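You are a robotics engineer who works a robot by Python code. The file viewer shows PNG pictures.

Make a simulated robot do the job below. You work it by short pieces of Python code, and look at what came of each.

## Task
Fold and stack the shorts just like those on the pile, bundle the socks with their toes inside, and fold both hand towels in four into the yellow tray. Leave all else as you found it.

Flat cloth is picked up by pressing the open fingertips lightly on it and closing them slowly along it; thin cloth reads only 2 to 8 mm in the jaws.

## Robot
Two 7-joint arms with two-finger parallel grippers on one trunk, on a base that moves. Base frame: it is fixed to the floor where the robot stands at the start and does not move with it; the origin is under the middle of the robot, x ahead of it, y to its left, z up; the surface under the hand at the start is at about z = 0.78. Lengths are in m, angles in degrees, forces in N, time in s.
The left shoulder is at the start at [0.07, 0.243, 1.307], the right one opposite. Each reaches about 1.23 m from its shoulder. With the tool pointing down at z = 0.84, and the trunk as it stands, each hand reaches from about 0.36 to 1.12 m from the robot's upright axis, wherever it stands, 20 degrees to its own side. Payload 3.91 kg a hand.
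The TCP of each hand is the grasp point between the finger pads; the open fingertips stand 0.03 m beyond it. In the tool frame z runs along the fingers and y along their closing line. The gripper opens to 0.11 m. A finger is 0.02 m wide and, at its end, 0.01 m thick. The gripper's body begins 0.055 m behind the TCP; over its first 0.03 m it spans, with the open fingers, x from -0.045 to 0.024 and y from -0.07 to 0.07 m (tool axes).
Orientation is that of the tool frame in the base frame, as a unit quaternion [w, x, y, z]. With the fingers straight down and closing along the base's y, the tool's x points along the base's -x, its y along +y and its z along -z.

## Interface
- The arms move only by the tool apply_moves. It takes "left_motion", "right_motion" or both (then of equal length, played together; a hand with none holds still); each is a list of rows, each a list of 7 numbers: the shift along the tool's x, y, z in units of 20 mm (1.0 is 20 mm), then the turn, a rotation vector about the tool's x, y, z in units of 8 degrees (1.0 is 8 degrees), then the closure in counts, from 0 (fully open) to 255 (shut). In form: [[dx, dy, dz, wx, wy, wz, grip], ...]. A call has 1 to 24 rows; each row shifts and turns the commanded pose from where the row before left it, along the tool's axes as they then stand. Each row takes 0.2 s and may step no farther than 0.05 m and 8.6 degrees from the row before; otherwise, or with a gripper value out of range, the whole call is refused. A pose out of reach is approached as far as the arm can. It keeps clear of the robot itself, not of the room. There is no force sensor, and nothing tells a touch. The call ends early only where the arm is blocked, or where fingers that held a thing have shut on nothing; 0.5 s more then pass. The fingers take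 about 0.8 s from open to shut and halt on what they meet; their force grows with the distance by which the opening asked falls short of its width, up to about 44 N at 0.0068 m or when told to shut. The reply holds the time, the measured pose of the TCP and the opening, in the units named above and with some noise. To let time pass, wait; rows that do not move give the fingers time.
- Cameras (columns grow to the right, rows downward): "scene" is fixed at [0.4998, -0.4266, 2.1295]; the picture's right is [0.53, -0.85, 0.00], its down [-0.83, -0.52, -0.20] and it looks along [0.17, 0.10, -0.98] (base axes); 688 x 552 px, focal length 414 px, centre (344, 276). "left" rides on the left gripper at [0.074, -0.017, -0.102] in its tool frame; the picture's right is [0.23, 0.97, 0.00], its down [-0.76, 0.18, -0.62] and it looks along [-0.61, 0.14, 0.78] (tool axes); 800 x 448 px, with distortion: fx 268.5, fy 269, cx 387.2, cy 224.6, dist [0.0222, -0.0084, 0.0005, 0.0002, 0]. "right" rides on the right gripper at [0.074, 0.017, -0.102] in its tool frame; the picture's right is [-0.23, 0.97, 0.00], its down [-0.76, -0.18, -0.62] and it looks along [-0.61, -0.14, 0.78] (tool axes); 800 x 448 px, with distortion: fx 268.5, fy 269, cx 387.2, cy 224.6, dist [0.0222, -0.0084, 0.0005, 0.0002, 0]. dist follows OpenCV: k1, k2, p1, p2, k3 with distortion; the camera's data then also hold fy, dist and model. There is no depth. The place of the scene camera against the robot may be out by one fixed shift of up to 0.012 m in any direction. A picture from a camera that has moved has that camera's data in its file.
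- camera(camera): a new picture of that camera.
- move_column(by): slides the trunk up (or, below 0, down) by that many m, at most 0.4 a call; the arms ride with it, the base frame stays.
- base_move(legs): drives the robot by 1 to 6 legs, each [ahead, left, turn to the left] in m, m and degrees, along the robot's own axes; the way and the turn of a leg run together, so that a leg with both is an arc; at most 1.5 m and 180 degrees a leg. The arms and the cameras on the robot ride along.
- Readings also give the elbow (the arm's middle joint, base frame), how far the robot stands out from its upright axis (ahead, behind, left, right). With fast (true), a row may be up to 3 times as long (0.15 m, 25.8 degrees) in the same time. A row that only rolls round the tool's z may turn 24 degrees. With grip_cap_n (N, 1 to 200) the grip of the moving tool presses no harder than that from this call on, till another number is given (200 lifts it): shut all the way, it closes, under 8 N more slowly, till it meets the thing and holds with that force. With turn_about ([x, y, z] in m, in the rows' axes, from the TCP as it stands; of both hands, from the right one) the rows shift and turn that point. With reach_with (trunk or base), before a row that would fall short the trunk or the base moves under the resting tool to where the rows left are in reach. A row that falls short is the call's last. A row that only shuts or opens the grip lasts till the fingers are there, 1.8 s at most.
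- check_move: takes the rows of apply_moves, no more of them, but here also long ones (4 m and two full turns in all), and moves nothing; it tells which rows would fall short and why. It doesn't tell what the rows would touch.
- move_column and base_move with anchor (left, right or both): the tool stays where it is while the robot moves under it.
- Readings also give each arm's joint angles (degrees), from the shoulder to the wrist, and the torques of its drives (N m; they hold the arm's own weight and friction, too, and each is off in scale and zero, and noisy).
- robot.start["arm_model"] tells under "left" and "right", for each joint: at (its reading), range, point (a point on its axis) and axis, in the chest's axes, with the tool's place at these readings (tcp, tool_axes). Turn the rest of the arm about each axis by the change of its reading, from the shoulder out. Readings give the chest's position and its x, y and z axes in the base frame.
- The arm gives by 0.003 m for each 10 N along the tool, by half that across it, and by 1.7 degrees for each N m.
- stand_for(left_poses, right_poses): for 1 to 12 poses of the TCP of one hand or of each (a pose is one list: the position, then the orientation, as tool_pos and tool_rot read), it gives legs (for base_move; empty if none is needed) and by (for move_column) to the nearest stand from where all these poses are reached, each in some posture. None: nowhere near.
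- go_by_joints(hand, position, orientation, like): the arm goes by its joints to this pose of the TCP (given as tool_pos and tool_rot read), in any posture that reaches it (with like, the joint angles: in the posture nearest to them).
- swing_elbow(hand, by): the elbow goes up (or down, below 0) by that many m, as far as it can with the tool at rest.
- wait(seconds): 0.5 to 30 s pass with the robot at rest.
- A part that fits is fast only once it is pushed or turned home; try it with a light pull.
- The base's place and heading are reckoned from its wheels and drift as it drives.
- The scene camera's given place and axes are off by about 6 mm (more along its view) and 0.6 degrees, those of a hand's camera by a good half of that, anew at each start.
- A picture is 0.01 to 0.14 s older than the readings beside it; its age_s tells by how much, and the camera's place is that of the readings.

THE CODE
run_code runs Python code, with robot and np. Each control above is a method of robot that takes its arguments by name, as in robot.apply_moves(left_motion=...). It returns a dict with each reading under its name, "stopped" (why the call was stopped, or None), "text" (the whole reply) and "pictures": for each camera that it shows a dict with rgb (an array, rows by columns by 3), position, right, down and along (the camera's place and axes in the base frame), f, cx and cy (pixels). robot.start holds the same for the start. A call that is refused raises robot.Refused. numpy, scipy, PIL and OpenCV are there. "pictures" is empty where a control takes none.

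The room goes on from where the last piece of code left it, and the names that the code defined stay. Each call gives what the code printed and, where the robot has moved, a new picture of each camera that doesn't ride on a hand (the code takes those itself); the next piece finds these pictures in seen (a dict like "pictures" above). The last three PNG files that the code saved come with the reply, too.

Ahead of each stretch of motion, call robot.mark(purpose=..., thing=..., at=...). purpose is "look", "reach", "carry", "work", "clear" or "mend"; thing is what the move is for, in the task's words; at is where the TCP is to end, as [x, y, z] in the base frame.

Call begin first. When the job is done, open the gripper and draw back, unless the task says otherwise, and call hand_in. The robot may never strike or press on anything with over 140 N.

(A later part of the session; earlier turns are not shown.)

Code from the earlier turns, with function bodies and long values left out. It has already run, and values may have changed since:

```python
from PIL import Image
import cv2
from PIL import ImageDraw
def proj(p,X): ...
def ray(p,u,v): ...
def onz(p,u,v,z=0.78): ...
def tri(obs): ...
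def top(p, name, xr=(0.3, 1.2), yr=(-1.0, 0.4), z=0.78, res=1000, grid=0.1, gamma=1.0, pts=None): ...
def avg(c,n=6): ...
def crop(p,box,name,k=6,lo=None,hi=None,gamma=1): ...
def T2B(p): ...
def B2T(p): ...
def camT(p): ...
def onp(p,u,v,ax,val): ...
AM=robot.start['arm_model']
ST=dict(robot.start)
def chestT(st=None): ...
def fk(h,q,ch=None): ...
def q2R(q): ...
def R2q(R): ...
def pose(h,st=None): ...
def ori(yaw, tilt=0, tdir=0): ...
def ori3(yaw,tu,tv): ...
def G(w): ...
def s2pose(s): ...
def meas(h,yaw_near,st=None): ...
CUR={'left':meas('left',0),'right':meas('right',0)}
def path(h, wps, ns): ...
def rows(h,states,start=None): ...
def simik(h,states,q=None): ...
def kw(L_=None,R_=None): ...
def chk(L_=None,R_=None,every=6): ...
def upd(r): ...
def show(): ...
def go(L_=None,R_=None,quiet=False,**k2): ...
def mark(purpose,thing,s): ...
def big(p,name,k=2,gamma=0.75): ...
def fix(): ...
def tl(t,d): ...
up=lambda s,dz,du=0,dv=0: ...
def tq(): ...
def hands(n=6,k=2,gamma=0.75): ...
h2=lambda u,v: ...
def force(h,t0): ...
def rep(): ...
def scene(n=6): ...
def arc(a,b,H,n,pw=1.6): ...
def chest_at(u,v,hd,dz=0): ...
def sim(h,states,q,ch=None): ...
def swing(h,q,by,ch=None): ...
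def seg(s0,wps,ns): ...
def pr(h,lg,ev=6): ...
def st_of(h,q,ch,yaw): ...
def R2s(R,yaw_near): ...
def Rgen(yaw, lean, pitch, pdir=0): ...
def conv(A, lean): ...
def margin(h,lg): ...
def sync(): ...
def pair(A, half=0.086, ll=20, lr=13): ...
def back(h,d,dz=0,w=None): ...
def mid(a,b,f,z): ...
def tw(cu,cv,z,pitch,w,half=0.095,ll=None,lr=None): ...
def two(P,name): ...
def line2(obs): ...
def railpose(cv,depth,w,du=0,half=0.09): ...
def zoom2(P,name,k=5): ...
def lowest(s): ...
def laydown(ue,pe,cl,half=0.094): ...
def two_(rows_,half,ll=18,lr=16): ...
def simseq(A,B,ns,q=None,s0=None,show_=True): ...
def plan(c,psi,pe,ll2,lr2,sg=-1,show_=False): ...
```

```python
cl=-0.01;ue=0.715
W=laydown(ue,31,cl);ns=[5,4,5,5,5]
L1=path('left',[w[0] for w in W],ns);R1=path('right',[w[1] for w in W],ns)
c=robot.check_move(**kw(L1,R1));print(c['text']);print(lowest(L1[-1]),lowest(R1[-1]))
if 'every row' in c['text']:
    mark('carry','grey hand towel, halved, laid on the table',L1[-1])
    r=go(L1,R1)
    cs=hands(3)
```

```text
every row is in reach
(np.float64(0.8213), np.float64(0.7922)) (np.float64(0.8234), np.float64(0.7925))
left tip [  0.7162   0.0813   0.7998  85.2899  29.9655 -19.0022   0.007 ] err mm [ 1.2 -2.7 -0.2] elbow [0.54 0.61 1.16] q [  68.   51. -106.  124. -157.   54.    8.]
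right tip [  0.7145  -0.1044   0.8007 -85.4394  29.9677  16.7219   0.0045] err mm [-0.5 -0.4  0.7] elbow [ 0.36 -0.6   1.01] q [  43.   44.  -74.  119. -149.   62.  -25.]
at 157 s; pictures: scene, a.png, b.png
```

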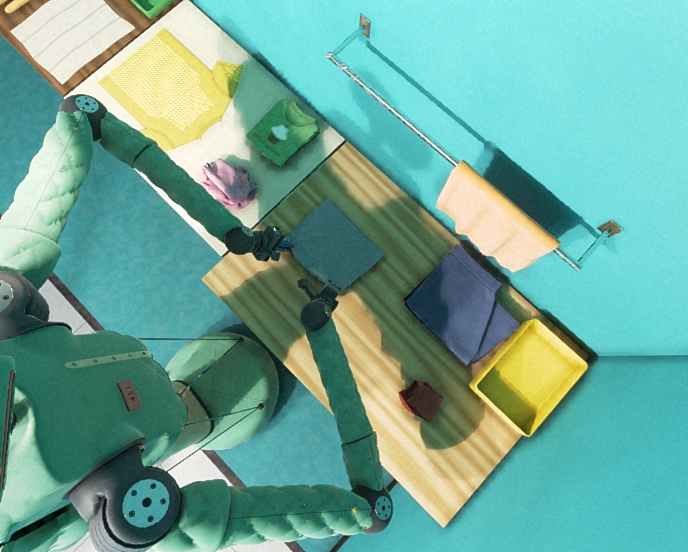

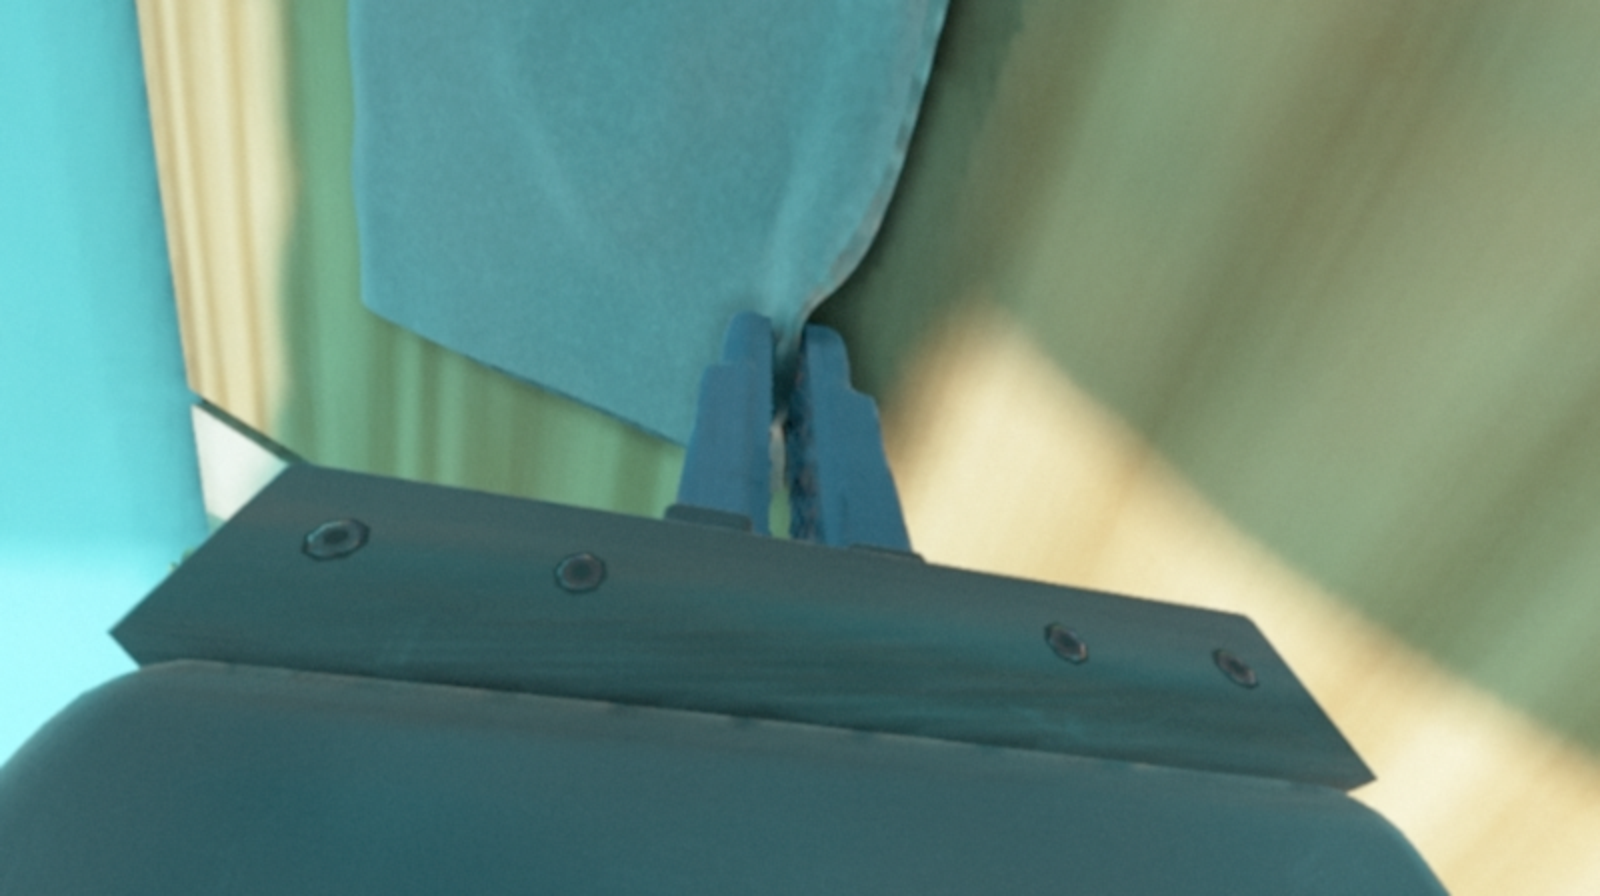

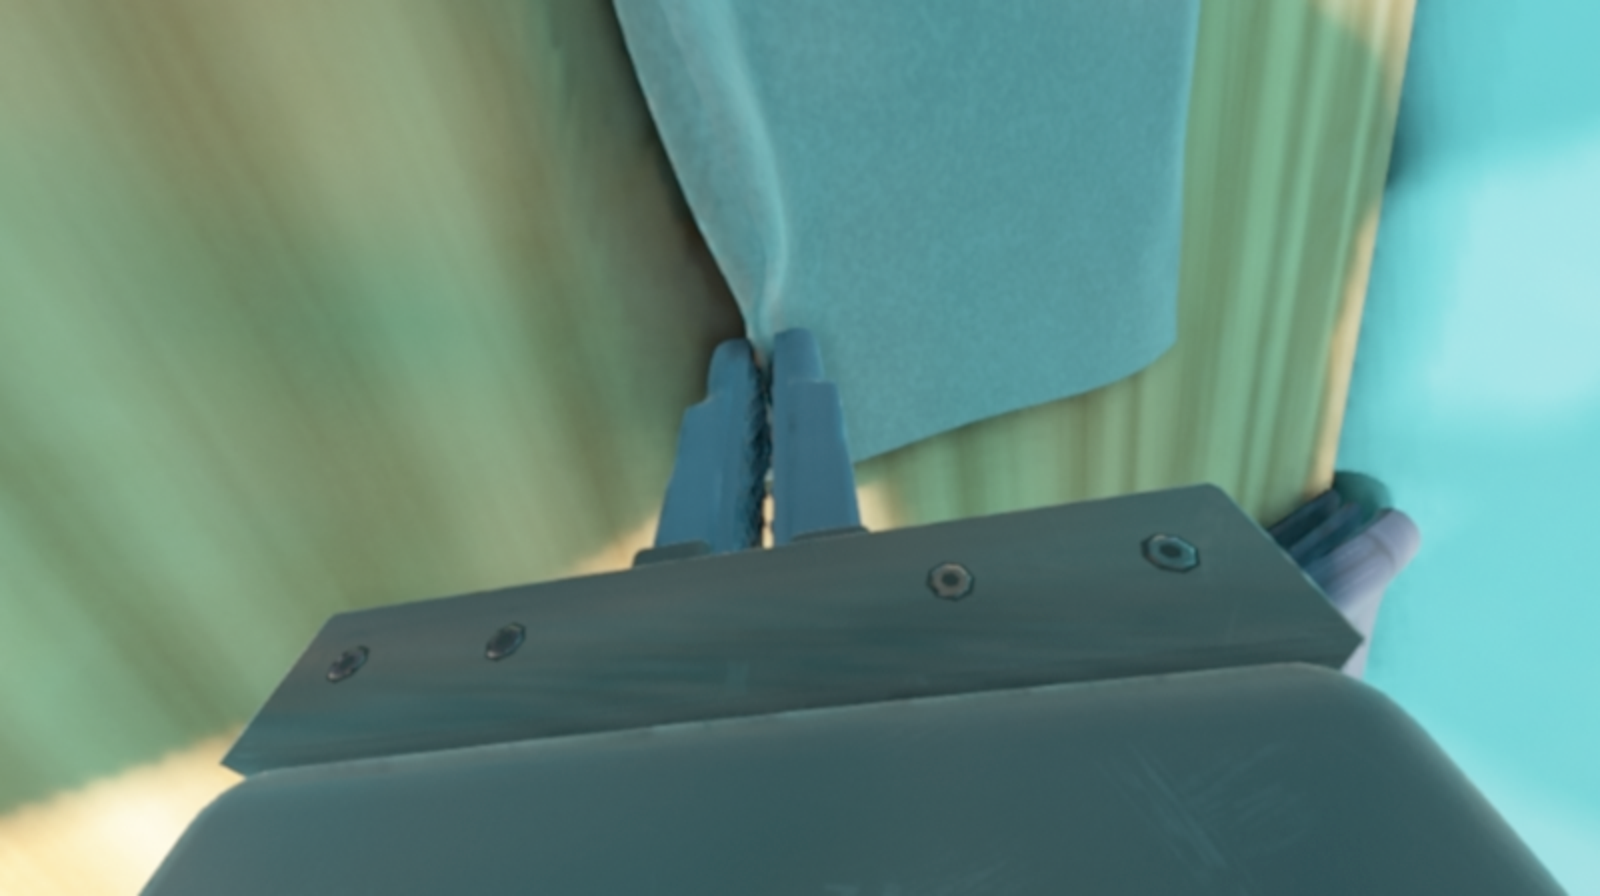

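```python
for h,pts in (('left',[(362,302),(352,160),(350,10),(680,442),(945,5),(900,170)]),('right',[(1175,342),(1140,372),(1180,220),(1198,5),(860,462),(615,5),(690,200)])):
    print(h,[onz(cs[h],*h2(*p),0.787).round(3)[:2].tolist() for p in pts])
p=scene(6)
top(p,'c.png',(0.55,1.1),(-0.3,0.25),0.785,1600,0.05,0.7)
top(cs['left'],'a.png',(0.62,1.0),(-0.2,0.2),0.786,2000,0.05,0.7)
top(cs['right'],'b.png',(0.62,1.0),(-0.2,0.2),0.786,2000,0.05,0.7);
```

```text
left [[0.932, 0.114], [0.935, 0.056], [0.933, 0.002], [0.751, 0.118], [0.701, -0.009], [0.701, 0.025]]
right [[0.927, -0.16], [0.901, -0.167], [0.925, -0.105], [0.928, -0.028], [0.746, -0.151], [0.702, -0.016], [0.708, -0.058]]
at 157 s; pictures: c.png, a.png, b.png
```

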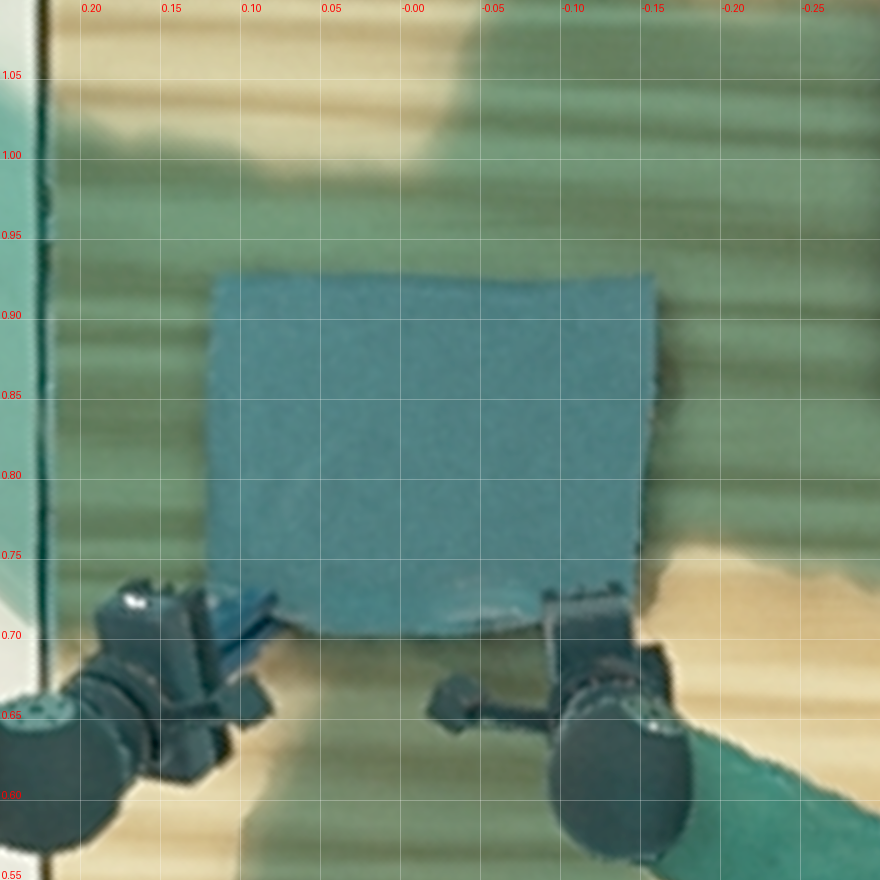

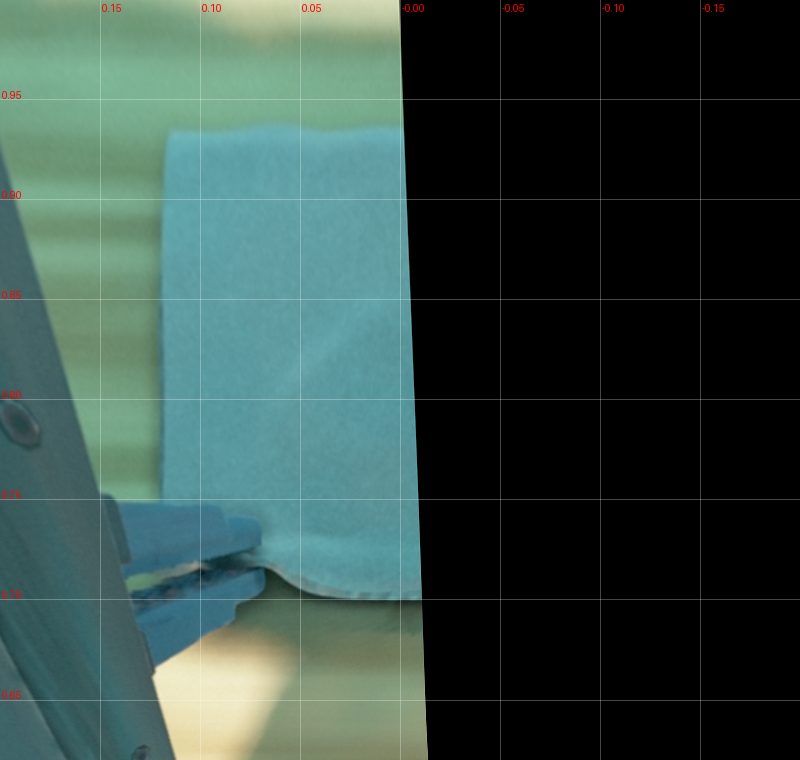

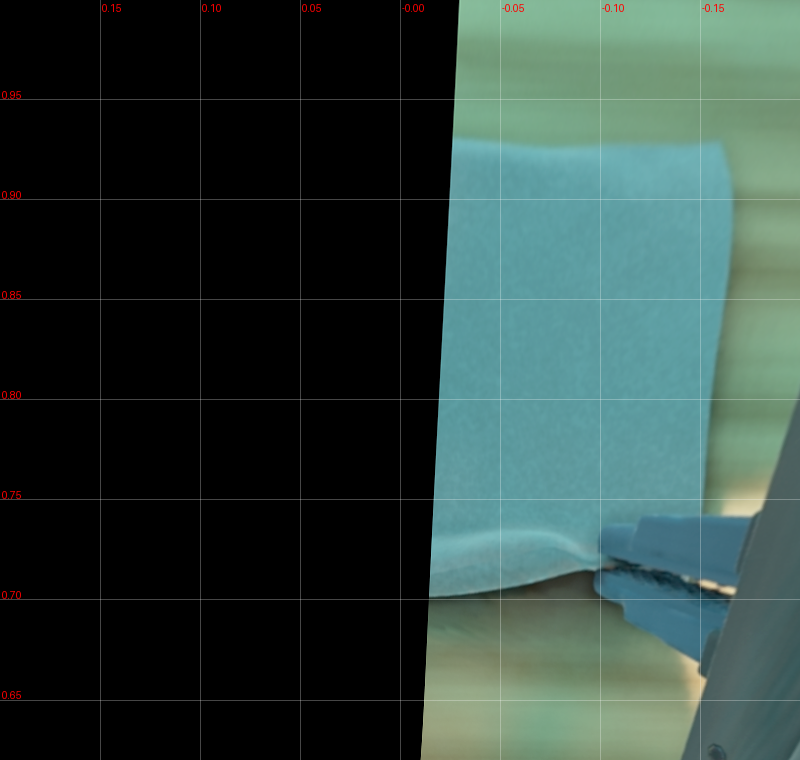

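```python
cs={c:camT(avg(c,16)) for c in('left','right')}
def enh(p,box,name,k=3,pl=2,ph=98,ch=None,sig=0.8):
    im=p['rgb'][box[1]:box[3],box[0]:box[2]].astype(float)
    g=im.mean(2) if ch is None else im[...,ch]
    g=cv2.GaussianBlur(g,(0,0),sig)
    lo,hi=pl,ph
    g=np.clip((g-lo)/(hi-lo),0,1)*255
    Image.fromarray(g.astype(np.uint8)).resize((g.shape[1]*k,g.shape[0]*k),Image.BICUBIC).save(name)
print(cs['right']['rgb'][100,480],cs['right']['rgb'][100,580],cs['left']['rgb'][100,250])
enh(cs['right'],(300,0,640,260),'b.png',4,85,135)
enh(cs['left'],(150,0,490,260),'a.png',4,85,135)
p=scene(16);print(p['rgb'][240,335])
enh(p,(270,185,400,305),'c.png',8,60,125,sig=0.5)
```

```text
[ 56 118 122] [ 63 131 136] [ 59 122 127]
[48 95 97]
at 157 s; pictures: b.png, a.png, c.png
```

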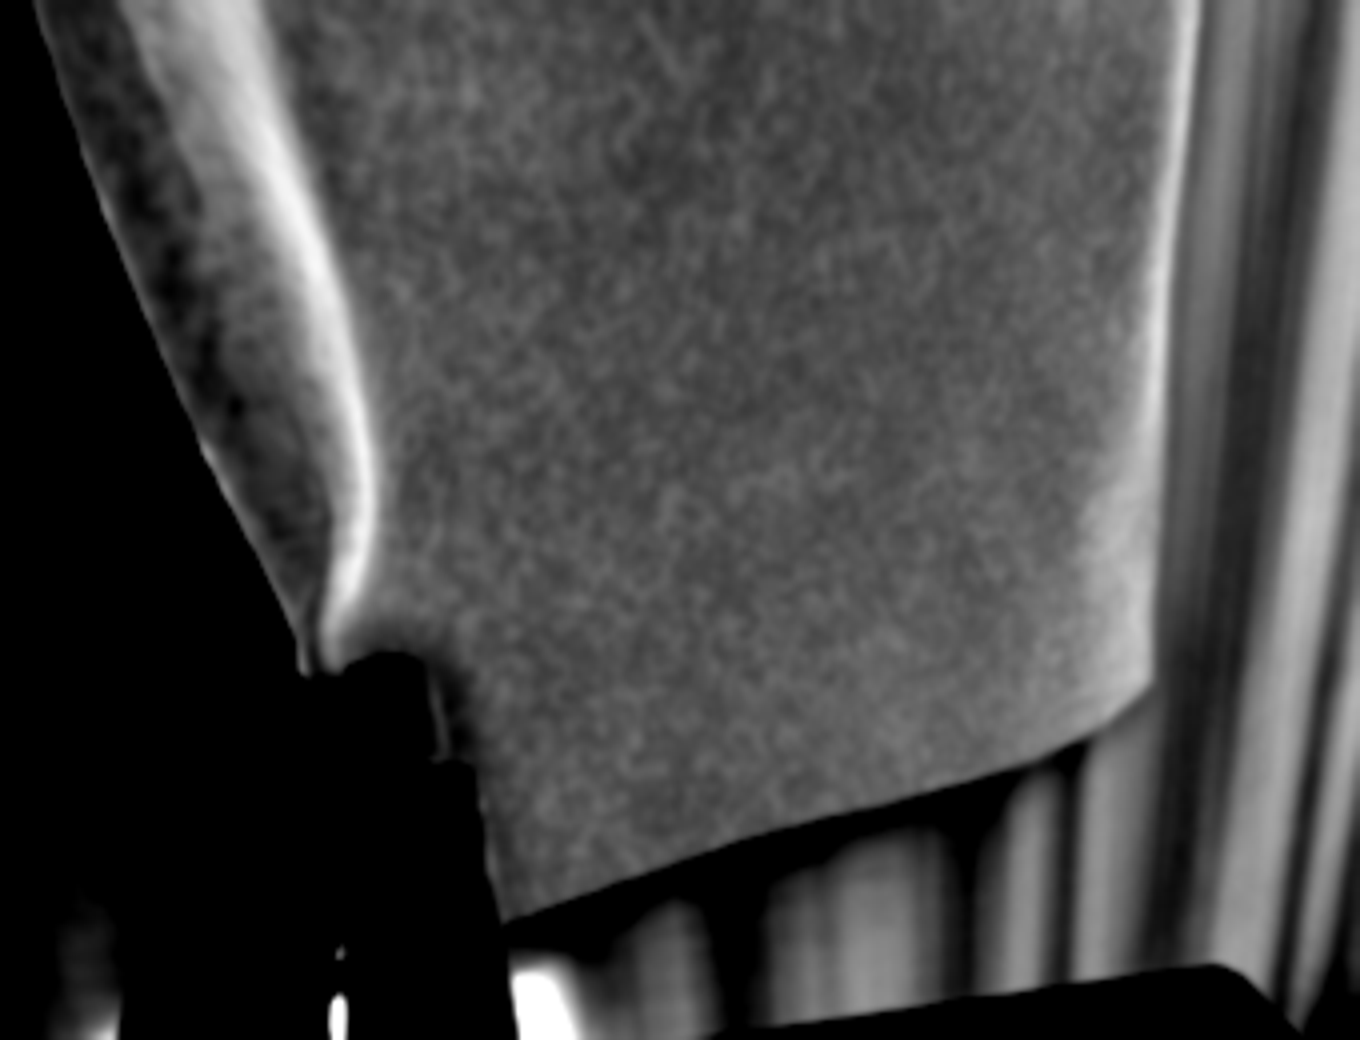

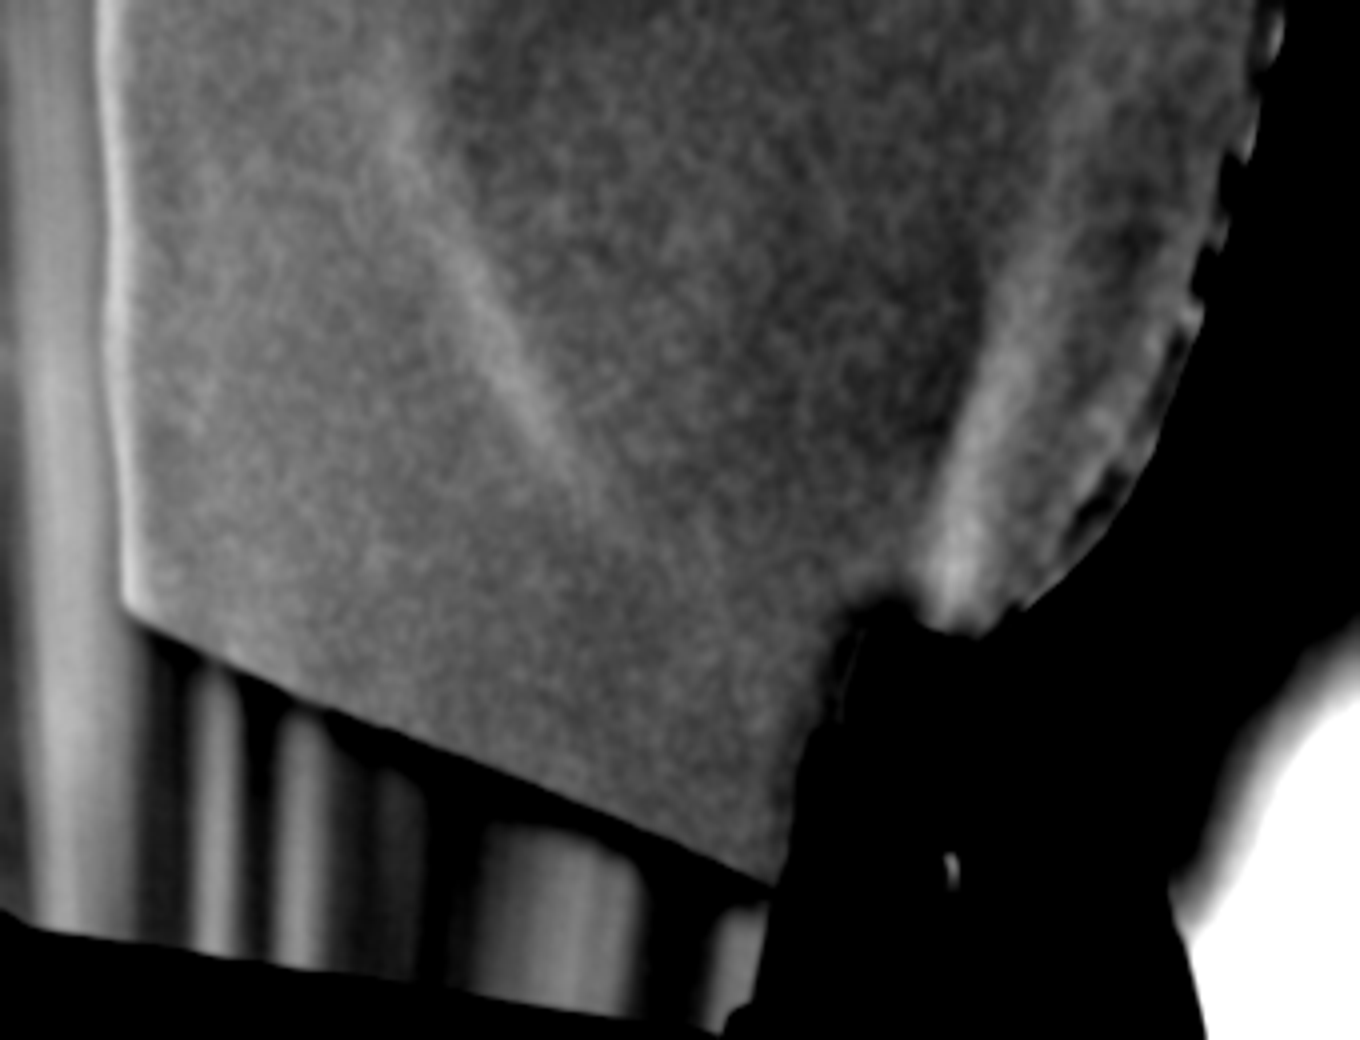

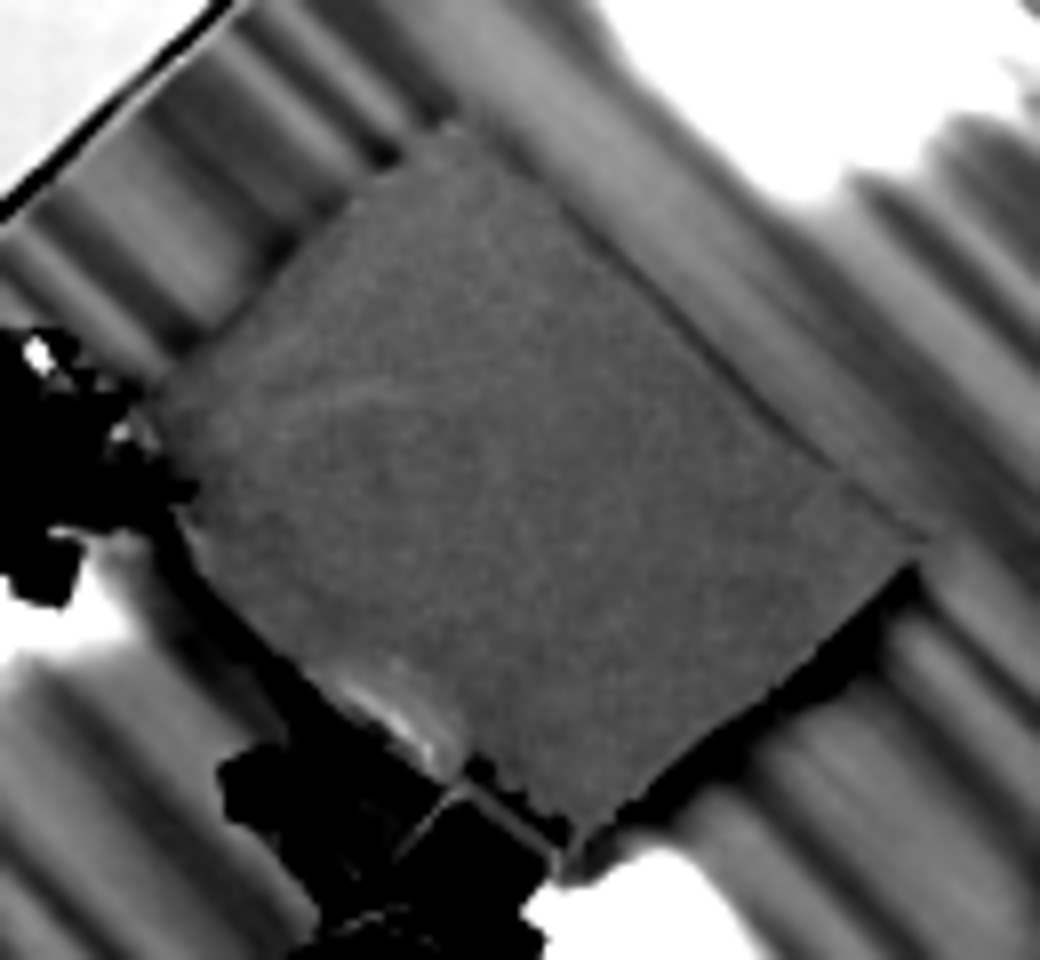

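```python
cl=0.02
W=[tw(0.77,-0.005,0.885,28,0,0.094),tw(0.87,0.005,0.995,23,0,0.094),tw(0.96,0.015,1.05,21,0,0.094),tw(1.02,cl,1.045,20,0,0.094)];ns=[4,4,4,4]
L1=path('left',[w[0] for w in W],ns);R1=path('right',[w[1] for w in W],ns)
c=robot.check_move(**kw(L1,R1));print(c['text'])
if 'every row' in c['text']:
    mark('mend','grey hand towel: shake out the tucked corner',L1[-1])
    r=go(L1,R1)
    cs=hands(4);p=scene(8);crop(p,(300,130,460,290),'c.png',6,gamma=0.7)
```

```text
every row is in reach
left tip [  1.0209   0.1127   1.046   86.741   19.5764 -18.5628   0.007 ] err mm [ 0.9 -1.3  1. ] elbow [0.61 0.56 1.32] q [ 92.  44. -98.  91. -95.  56. -38.]
right tip [  1.0204  -0.0734   1.046  -87.1962  19.202   16.2933   0.0045] err mm [0.4 0.6 1. ] elbow [ 0.57 -0.46  1.16] q [  71.   24.  -66.   82. -113.   78.  -47.]
at 164 s; pictures: scene, a.png, b.png, c.png
```

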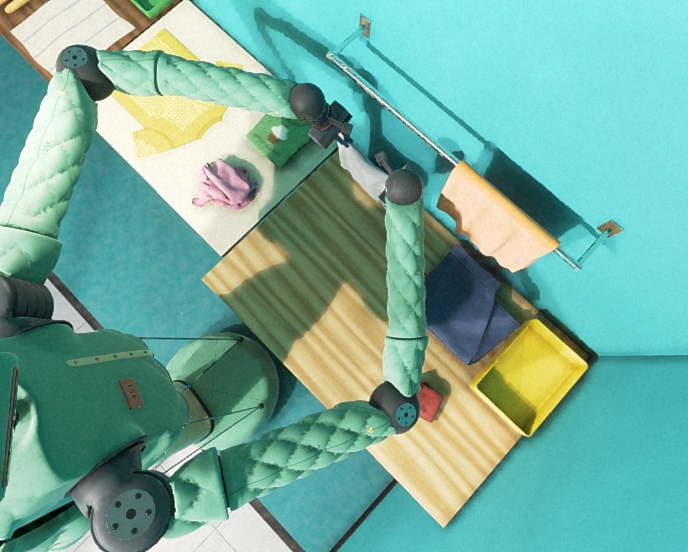

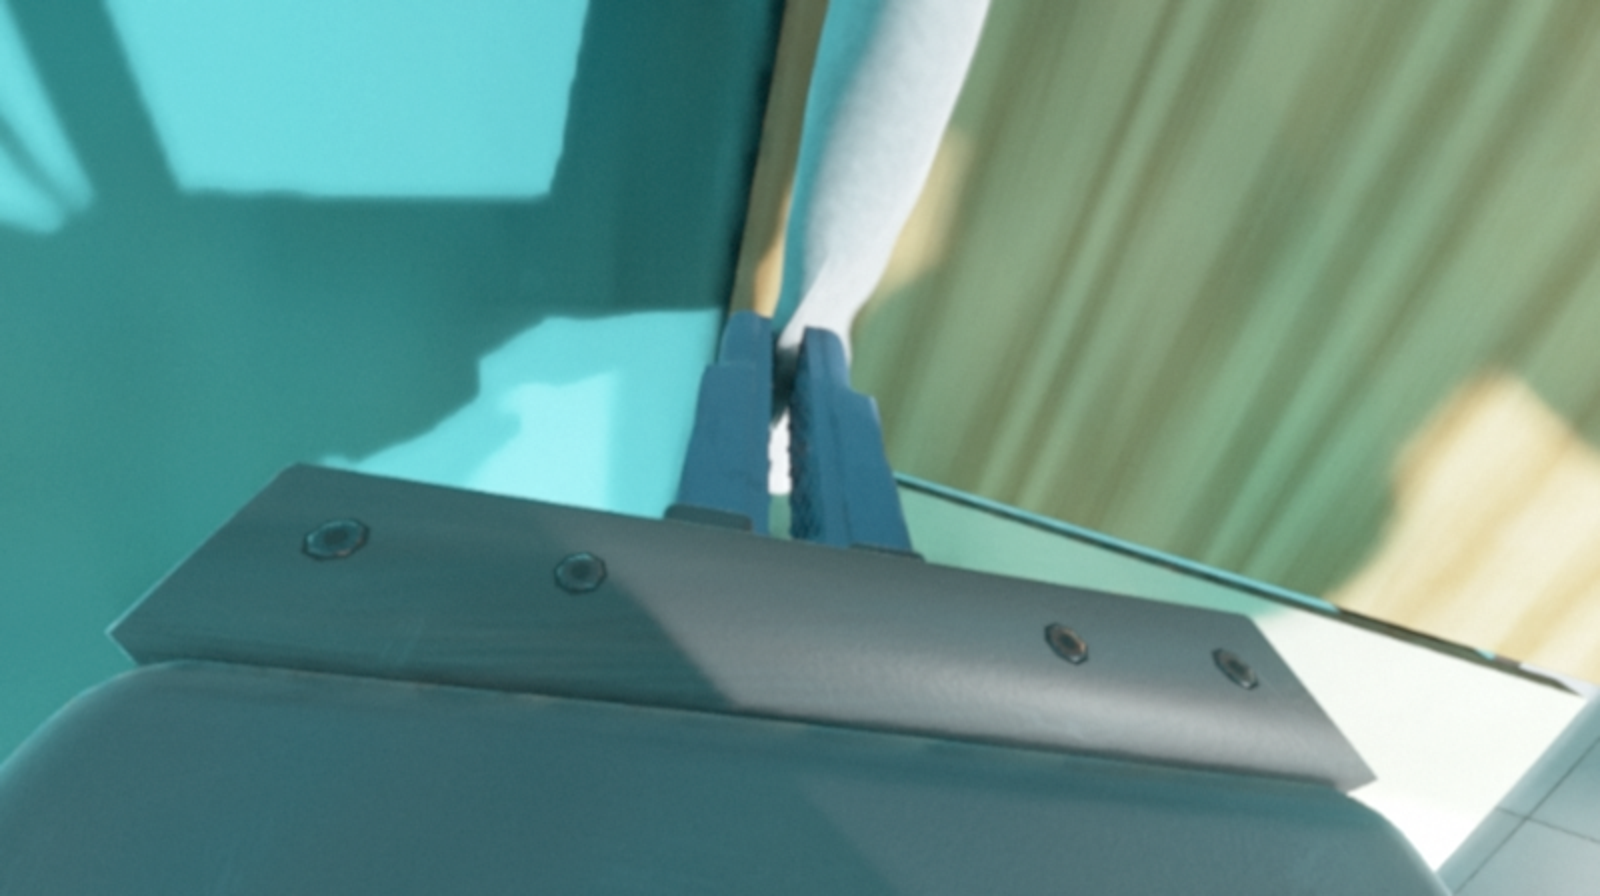

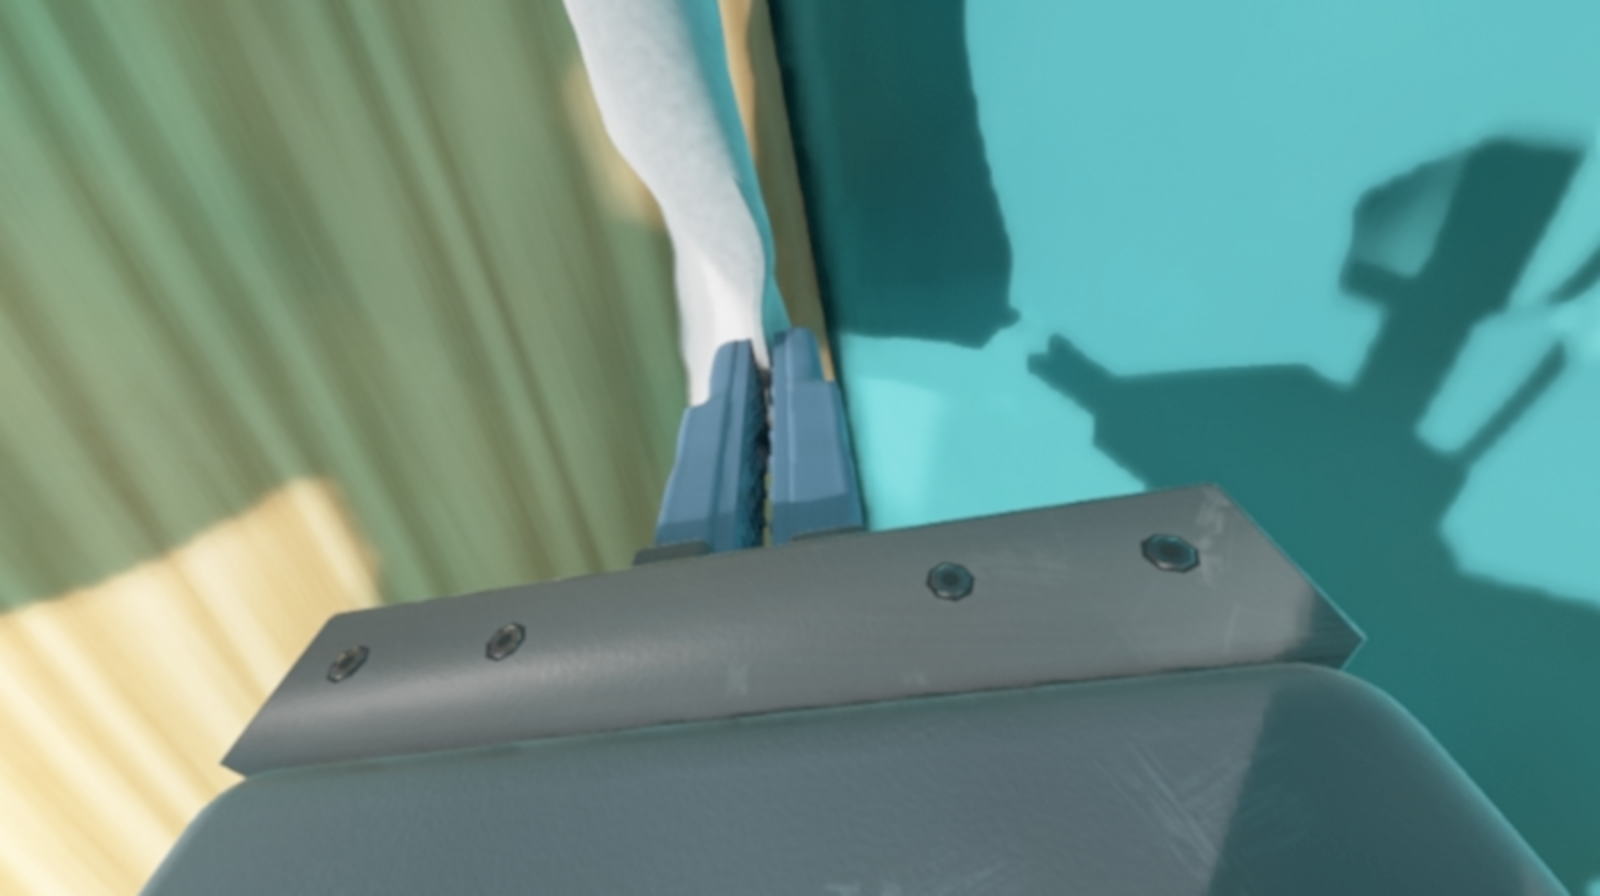

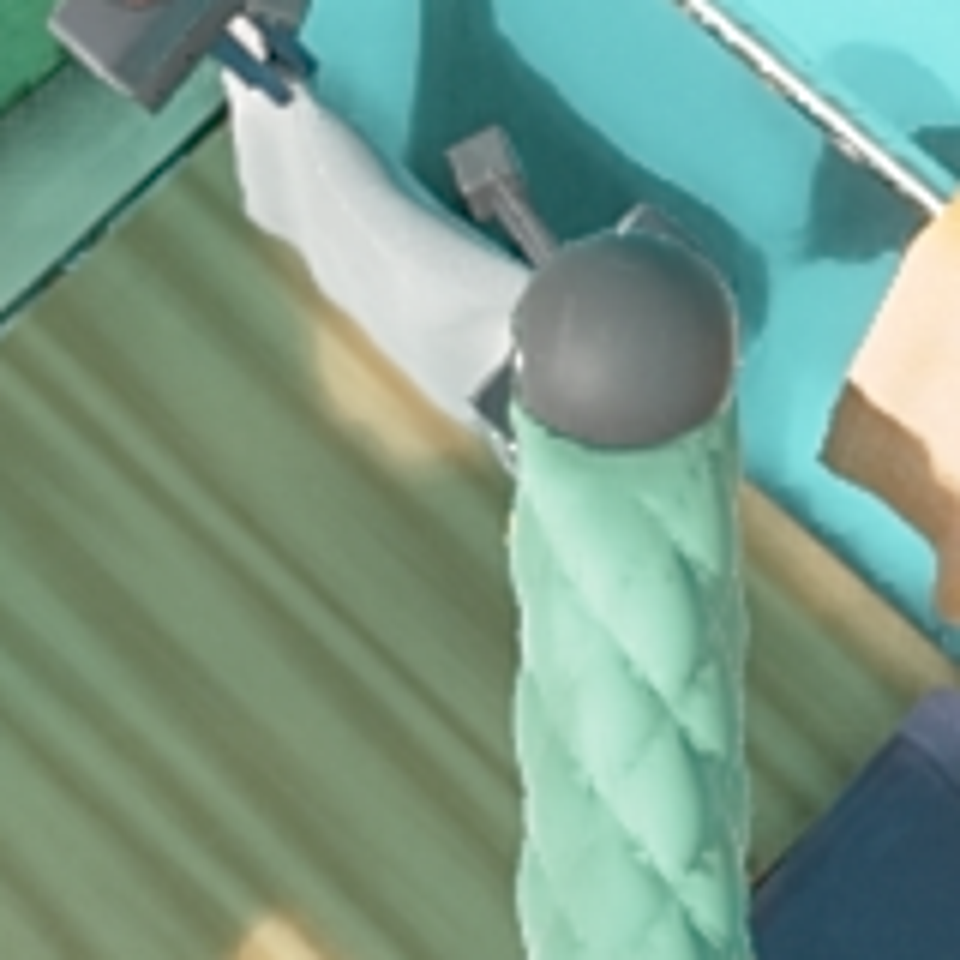

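```python
def onu(p,px,py,u):
    o,d=ray(p,px,py);return o+d*(u-o[0])/d[0]
for q in [(245,212),(295,248),(325,295),(400,365),(470,425)]:
    print([onu(p,300+q[0]/6-.4,130+q[1]/6-.4,u).round(3).tolist() for u in (1.0,1.01,1.02)])
for q in [(680,300),(688,395),(665,215),(610,130)]:
    print('R',[onz(cs['right'],*h2(*q),z).round(3).tolist() for z in (0.82,)])
for q in [(850,350),(870,290),(920,180),(985,10)]:
    print('L',[onz(cs['left'],*h2(*q),z).round(3).tolist() for z in (0.82,)])
```

```text
[[1.0, 0.121, 0.922], [1.01, 0.131, 0.894], [1.02, 0.142, 0.865]]
[[1.0, 0.085, 0.933], [1.01, 0.094, 0.905], [1.02, 0.103, 0.876]]
[[1.0, 0.063, 0.91], [1.01, 0.071, 0.881], [1.02, 0.08, 0.852]]
[[1.0, 0.008, 0.908], [1.01, 0.015, 0.879], [1.02, 0.023, 0.85]]
[[1.0, -0.042, 0.912], [1.01, -0.036, 0.883], [1.02, -0.03, 0.855]]
R [[1.021, -0.067, 0.82]]
R [[1.008, -0.13, 0.82]]
R [[1.027, -0.016, 0.82]]
R [[1.009, 0.034, 0.82]]
L [[1.027, 0.132, 0.82]]
L [[1.025, 0.091, 0.82]]
L [[1.013, 0.023, 0.82]]
L [[1.004, -0.063, 0.82]]
at 164 s; pictures: none, as the robot has not moved
```

```python
def lay1(cl,ue=0.705):
    o=ue-0.705
    return [tw(0.995+o,cl,1.0,21,0,0.094),tw(0.94+o,cl,0.972,22,0,0.094),tw(0.87+o,cl,0.94,24,0,0.094),tw(0.80+o,cl,0.885,26,0,0.094),tw(0.745+o,cl,0.83,28.5,0,0.094),tw(ue,cl,0.799,30,0,0.094)],[3,4,4,5,4,4]
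W,ns=lay1(cl)
L1=path('left',[w[0] for w in W],ns);R1=path('right',[w[1] for w in W],ns)
c=robot.check_move(**kw(L1,R1));print(c['text'])
if 'every row' in c['text']:
    mark('carry','grey hand towel, halved, laid on the table',L1[-1])
    r=go(L1,R1)
    cs=hands(8);p=scene(10)
    top(p,'c.png',(0.6,1.05),(-0.2,0.22),0.785,2000,0.05,0.7)
```

```text
every row is in reach
left tip [  0.7063   0.1113   0.799   85.2434  29.0192 -18.8145   0.007 ] err mm [ 1.3 -2.7  0. ] elbow [0.51 0.64 1.16] q [  67.   54. -106.  125. -156.   53.    6.]
right tip [  0.7043  -0.0736   0.8003 -85.7544  28.7228  16.6874   0.0045] err mm [-0.7  0.4  1.3] elbow [ 0.37 -0.58  1.  ] q [  44.   41.  -75.  120. -150.   65.  -22.]
at 169 s; pictures: scene, a.png, b.png, c.png
```

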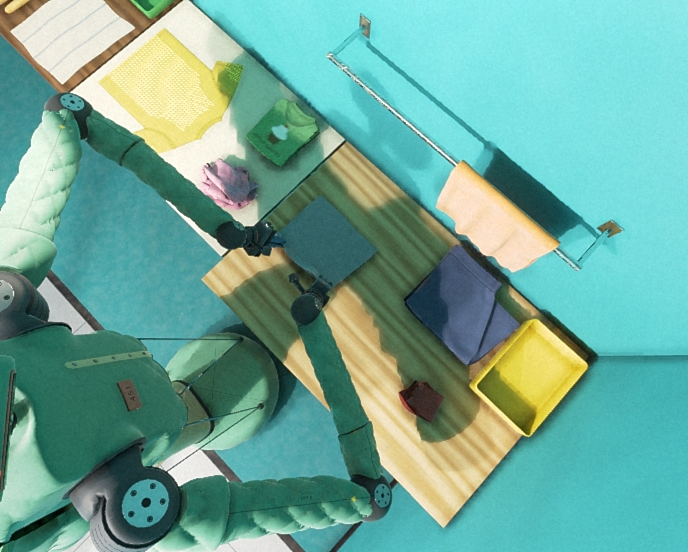

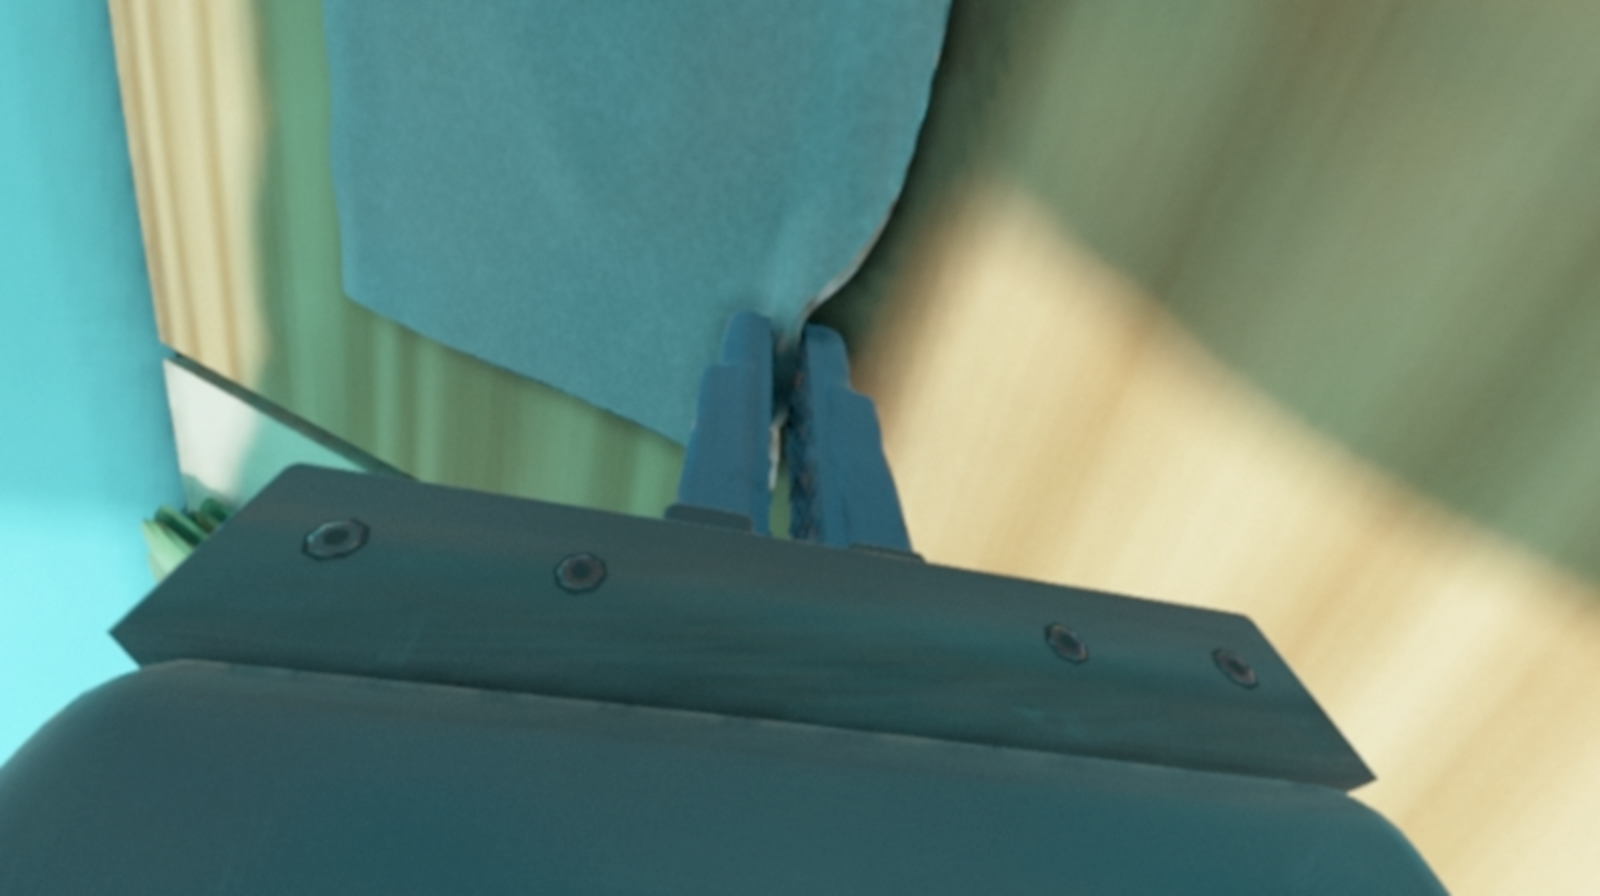

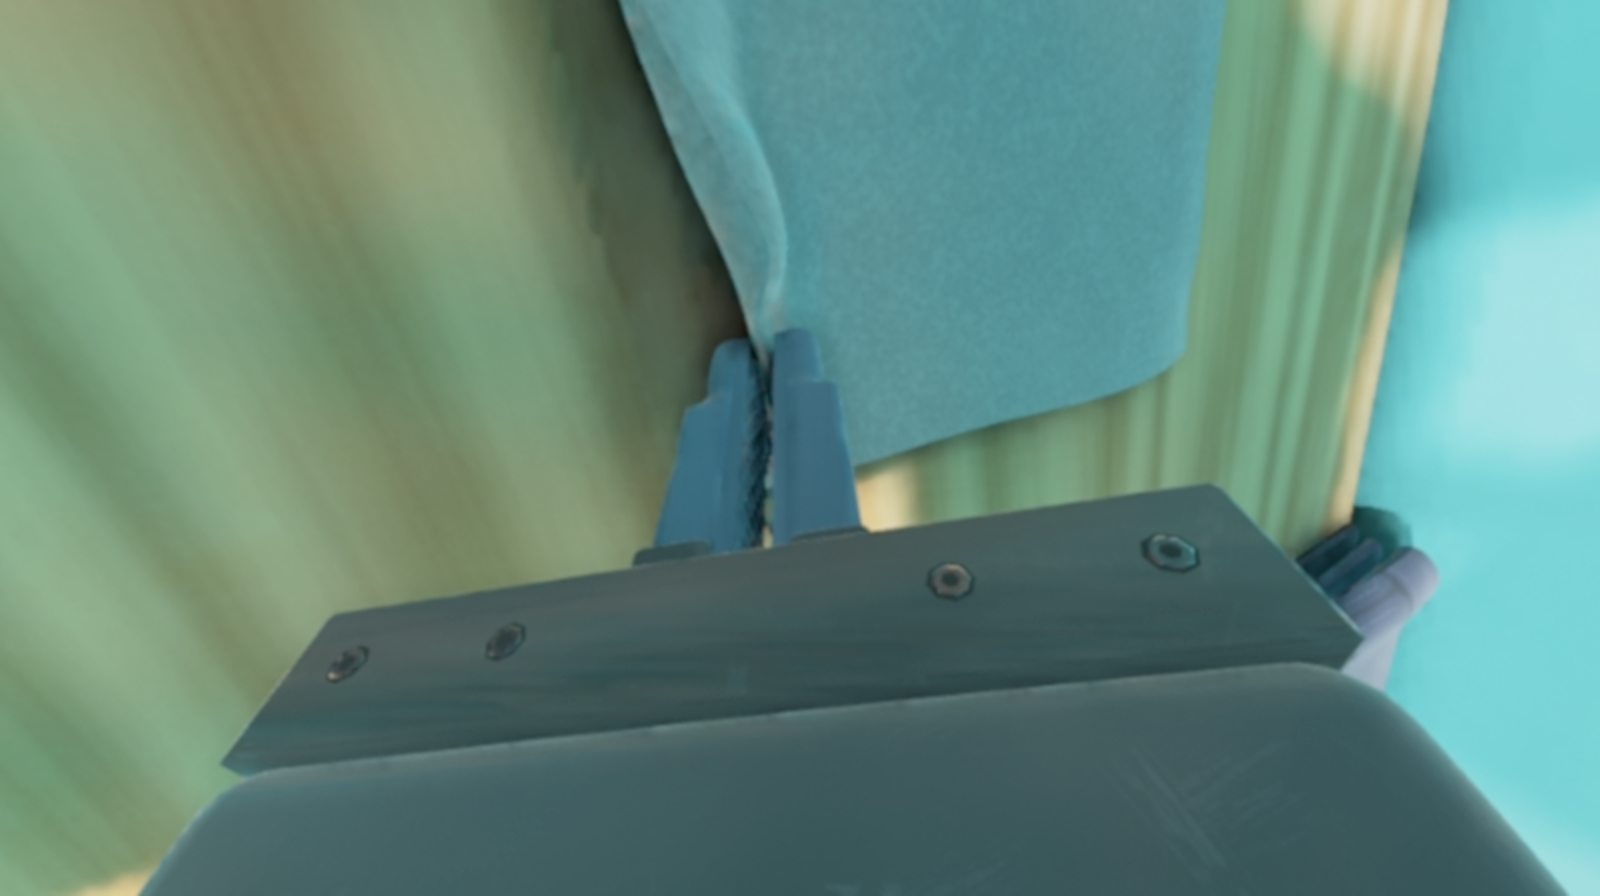

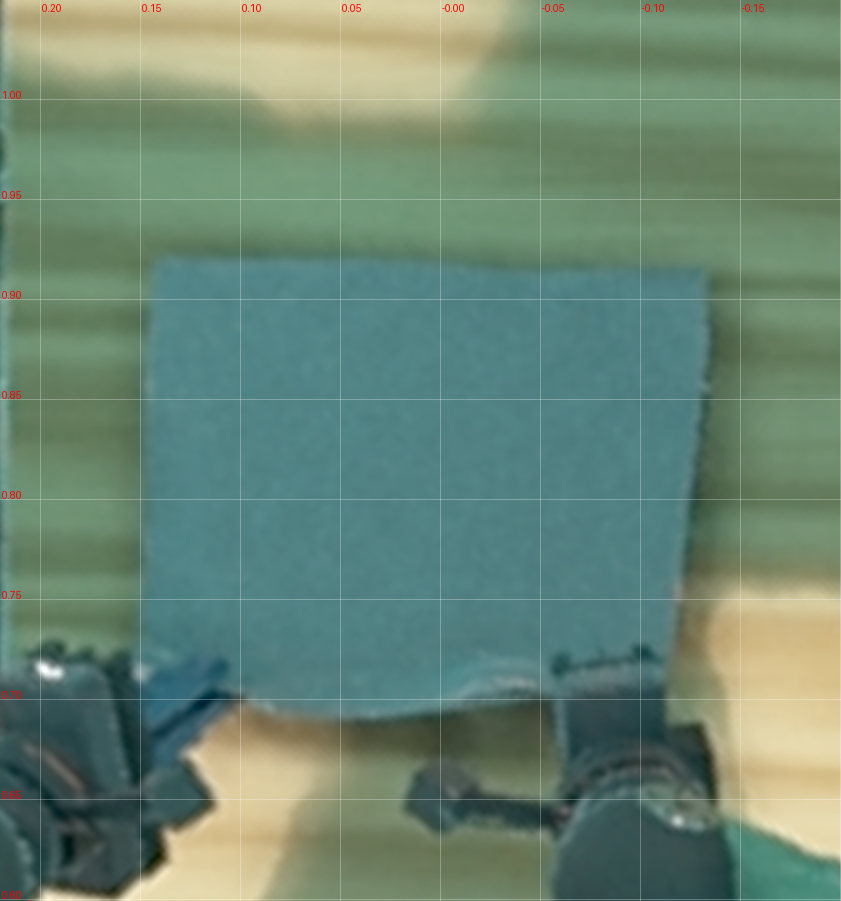

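```python
cs={c:camT(avg(c,20)) for c in('left','right')}
def topenh(p,name,xr,yr,z,lo,hi,res=3000,sig=3):
    im=top(p,None,xr,yr,z,res,0).astype(float).mean(2);g=cv2.GaussianBlur(im,(0,0),sig)
    I=Image.fromarray((np.clip((g-lo)/(hi-lo),0,1)*255).astype(np.uint8)).convert('RGB');D=ImageDraw.Draw(I,'RGBA')
    for x in np.arange(np.ceil(xr[0]/.05)*.05,xr[1],.05):
        r=(xr[1]-x)*res;D.line([(0,r),(12,r)],fill=(255,0,0,255));D.text((14,r-5),'%.2f'%x,fill=(255,0,0,255))
    for y in np.arange(np.ceil(yr[0]/.05)*.05,yr[1],.05):
        c=(yr[1]-y)*res;D.line([(c,0),(c,12)],fill=(255,0,0,255));D.text((c+2,2),'%.2f'%y,fill=(255,0,0,255))
    if name:I.save(name)
    return I
A=topenh(cs['left'],None,(0.67,0.96),(0.02,0.18),0.79,88,122);B=topenh(cs['right'],None,(0.67,0.96),(-0.17,0.02),0.79,88,122)
I=Image.new('RGB',(A.width+B.width,A.height));I.paste(A,(0,0));I.paste(B,(A.width,0));I.save('a.png')
p=scene(24);crop(p,(335,225,390,285),'c.png',16,lo=30,hi=140)
crop(cs['right'],(420,120,640,250),'b.png',6,lo=40,hi=170);
```

```text
at 169 s; pictures: a.png, c.png, b.png
```

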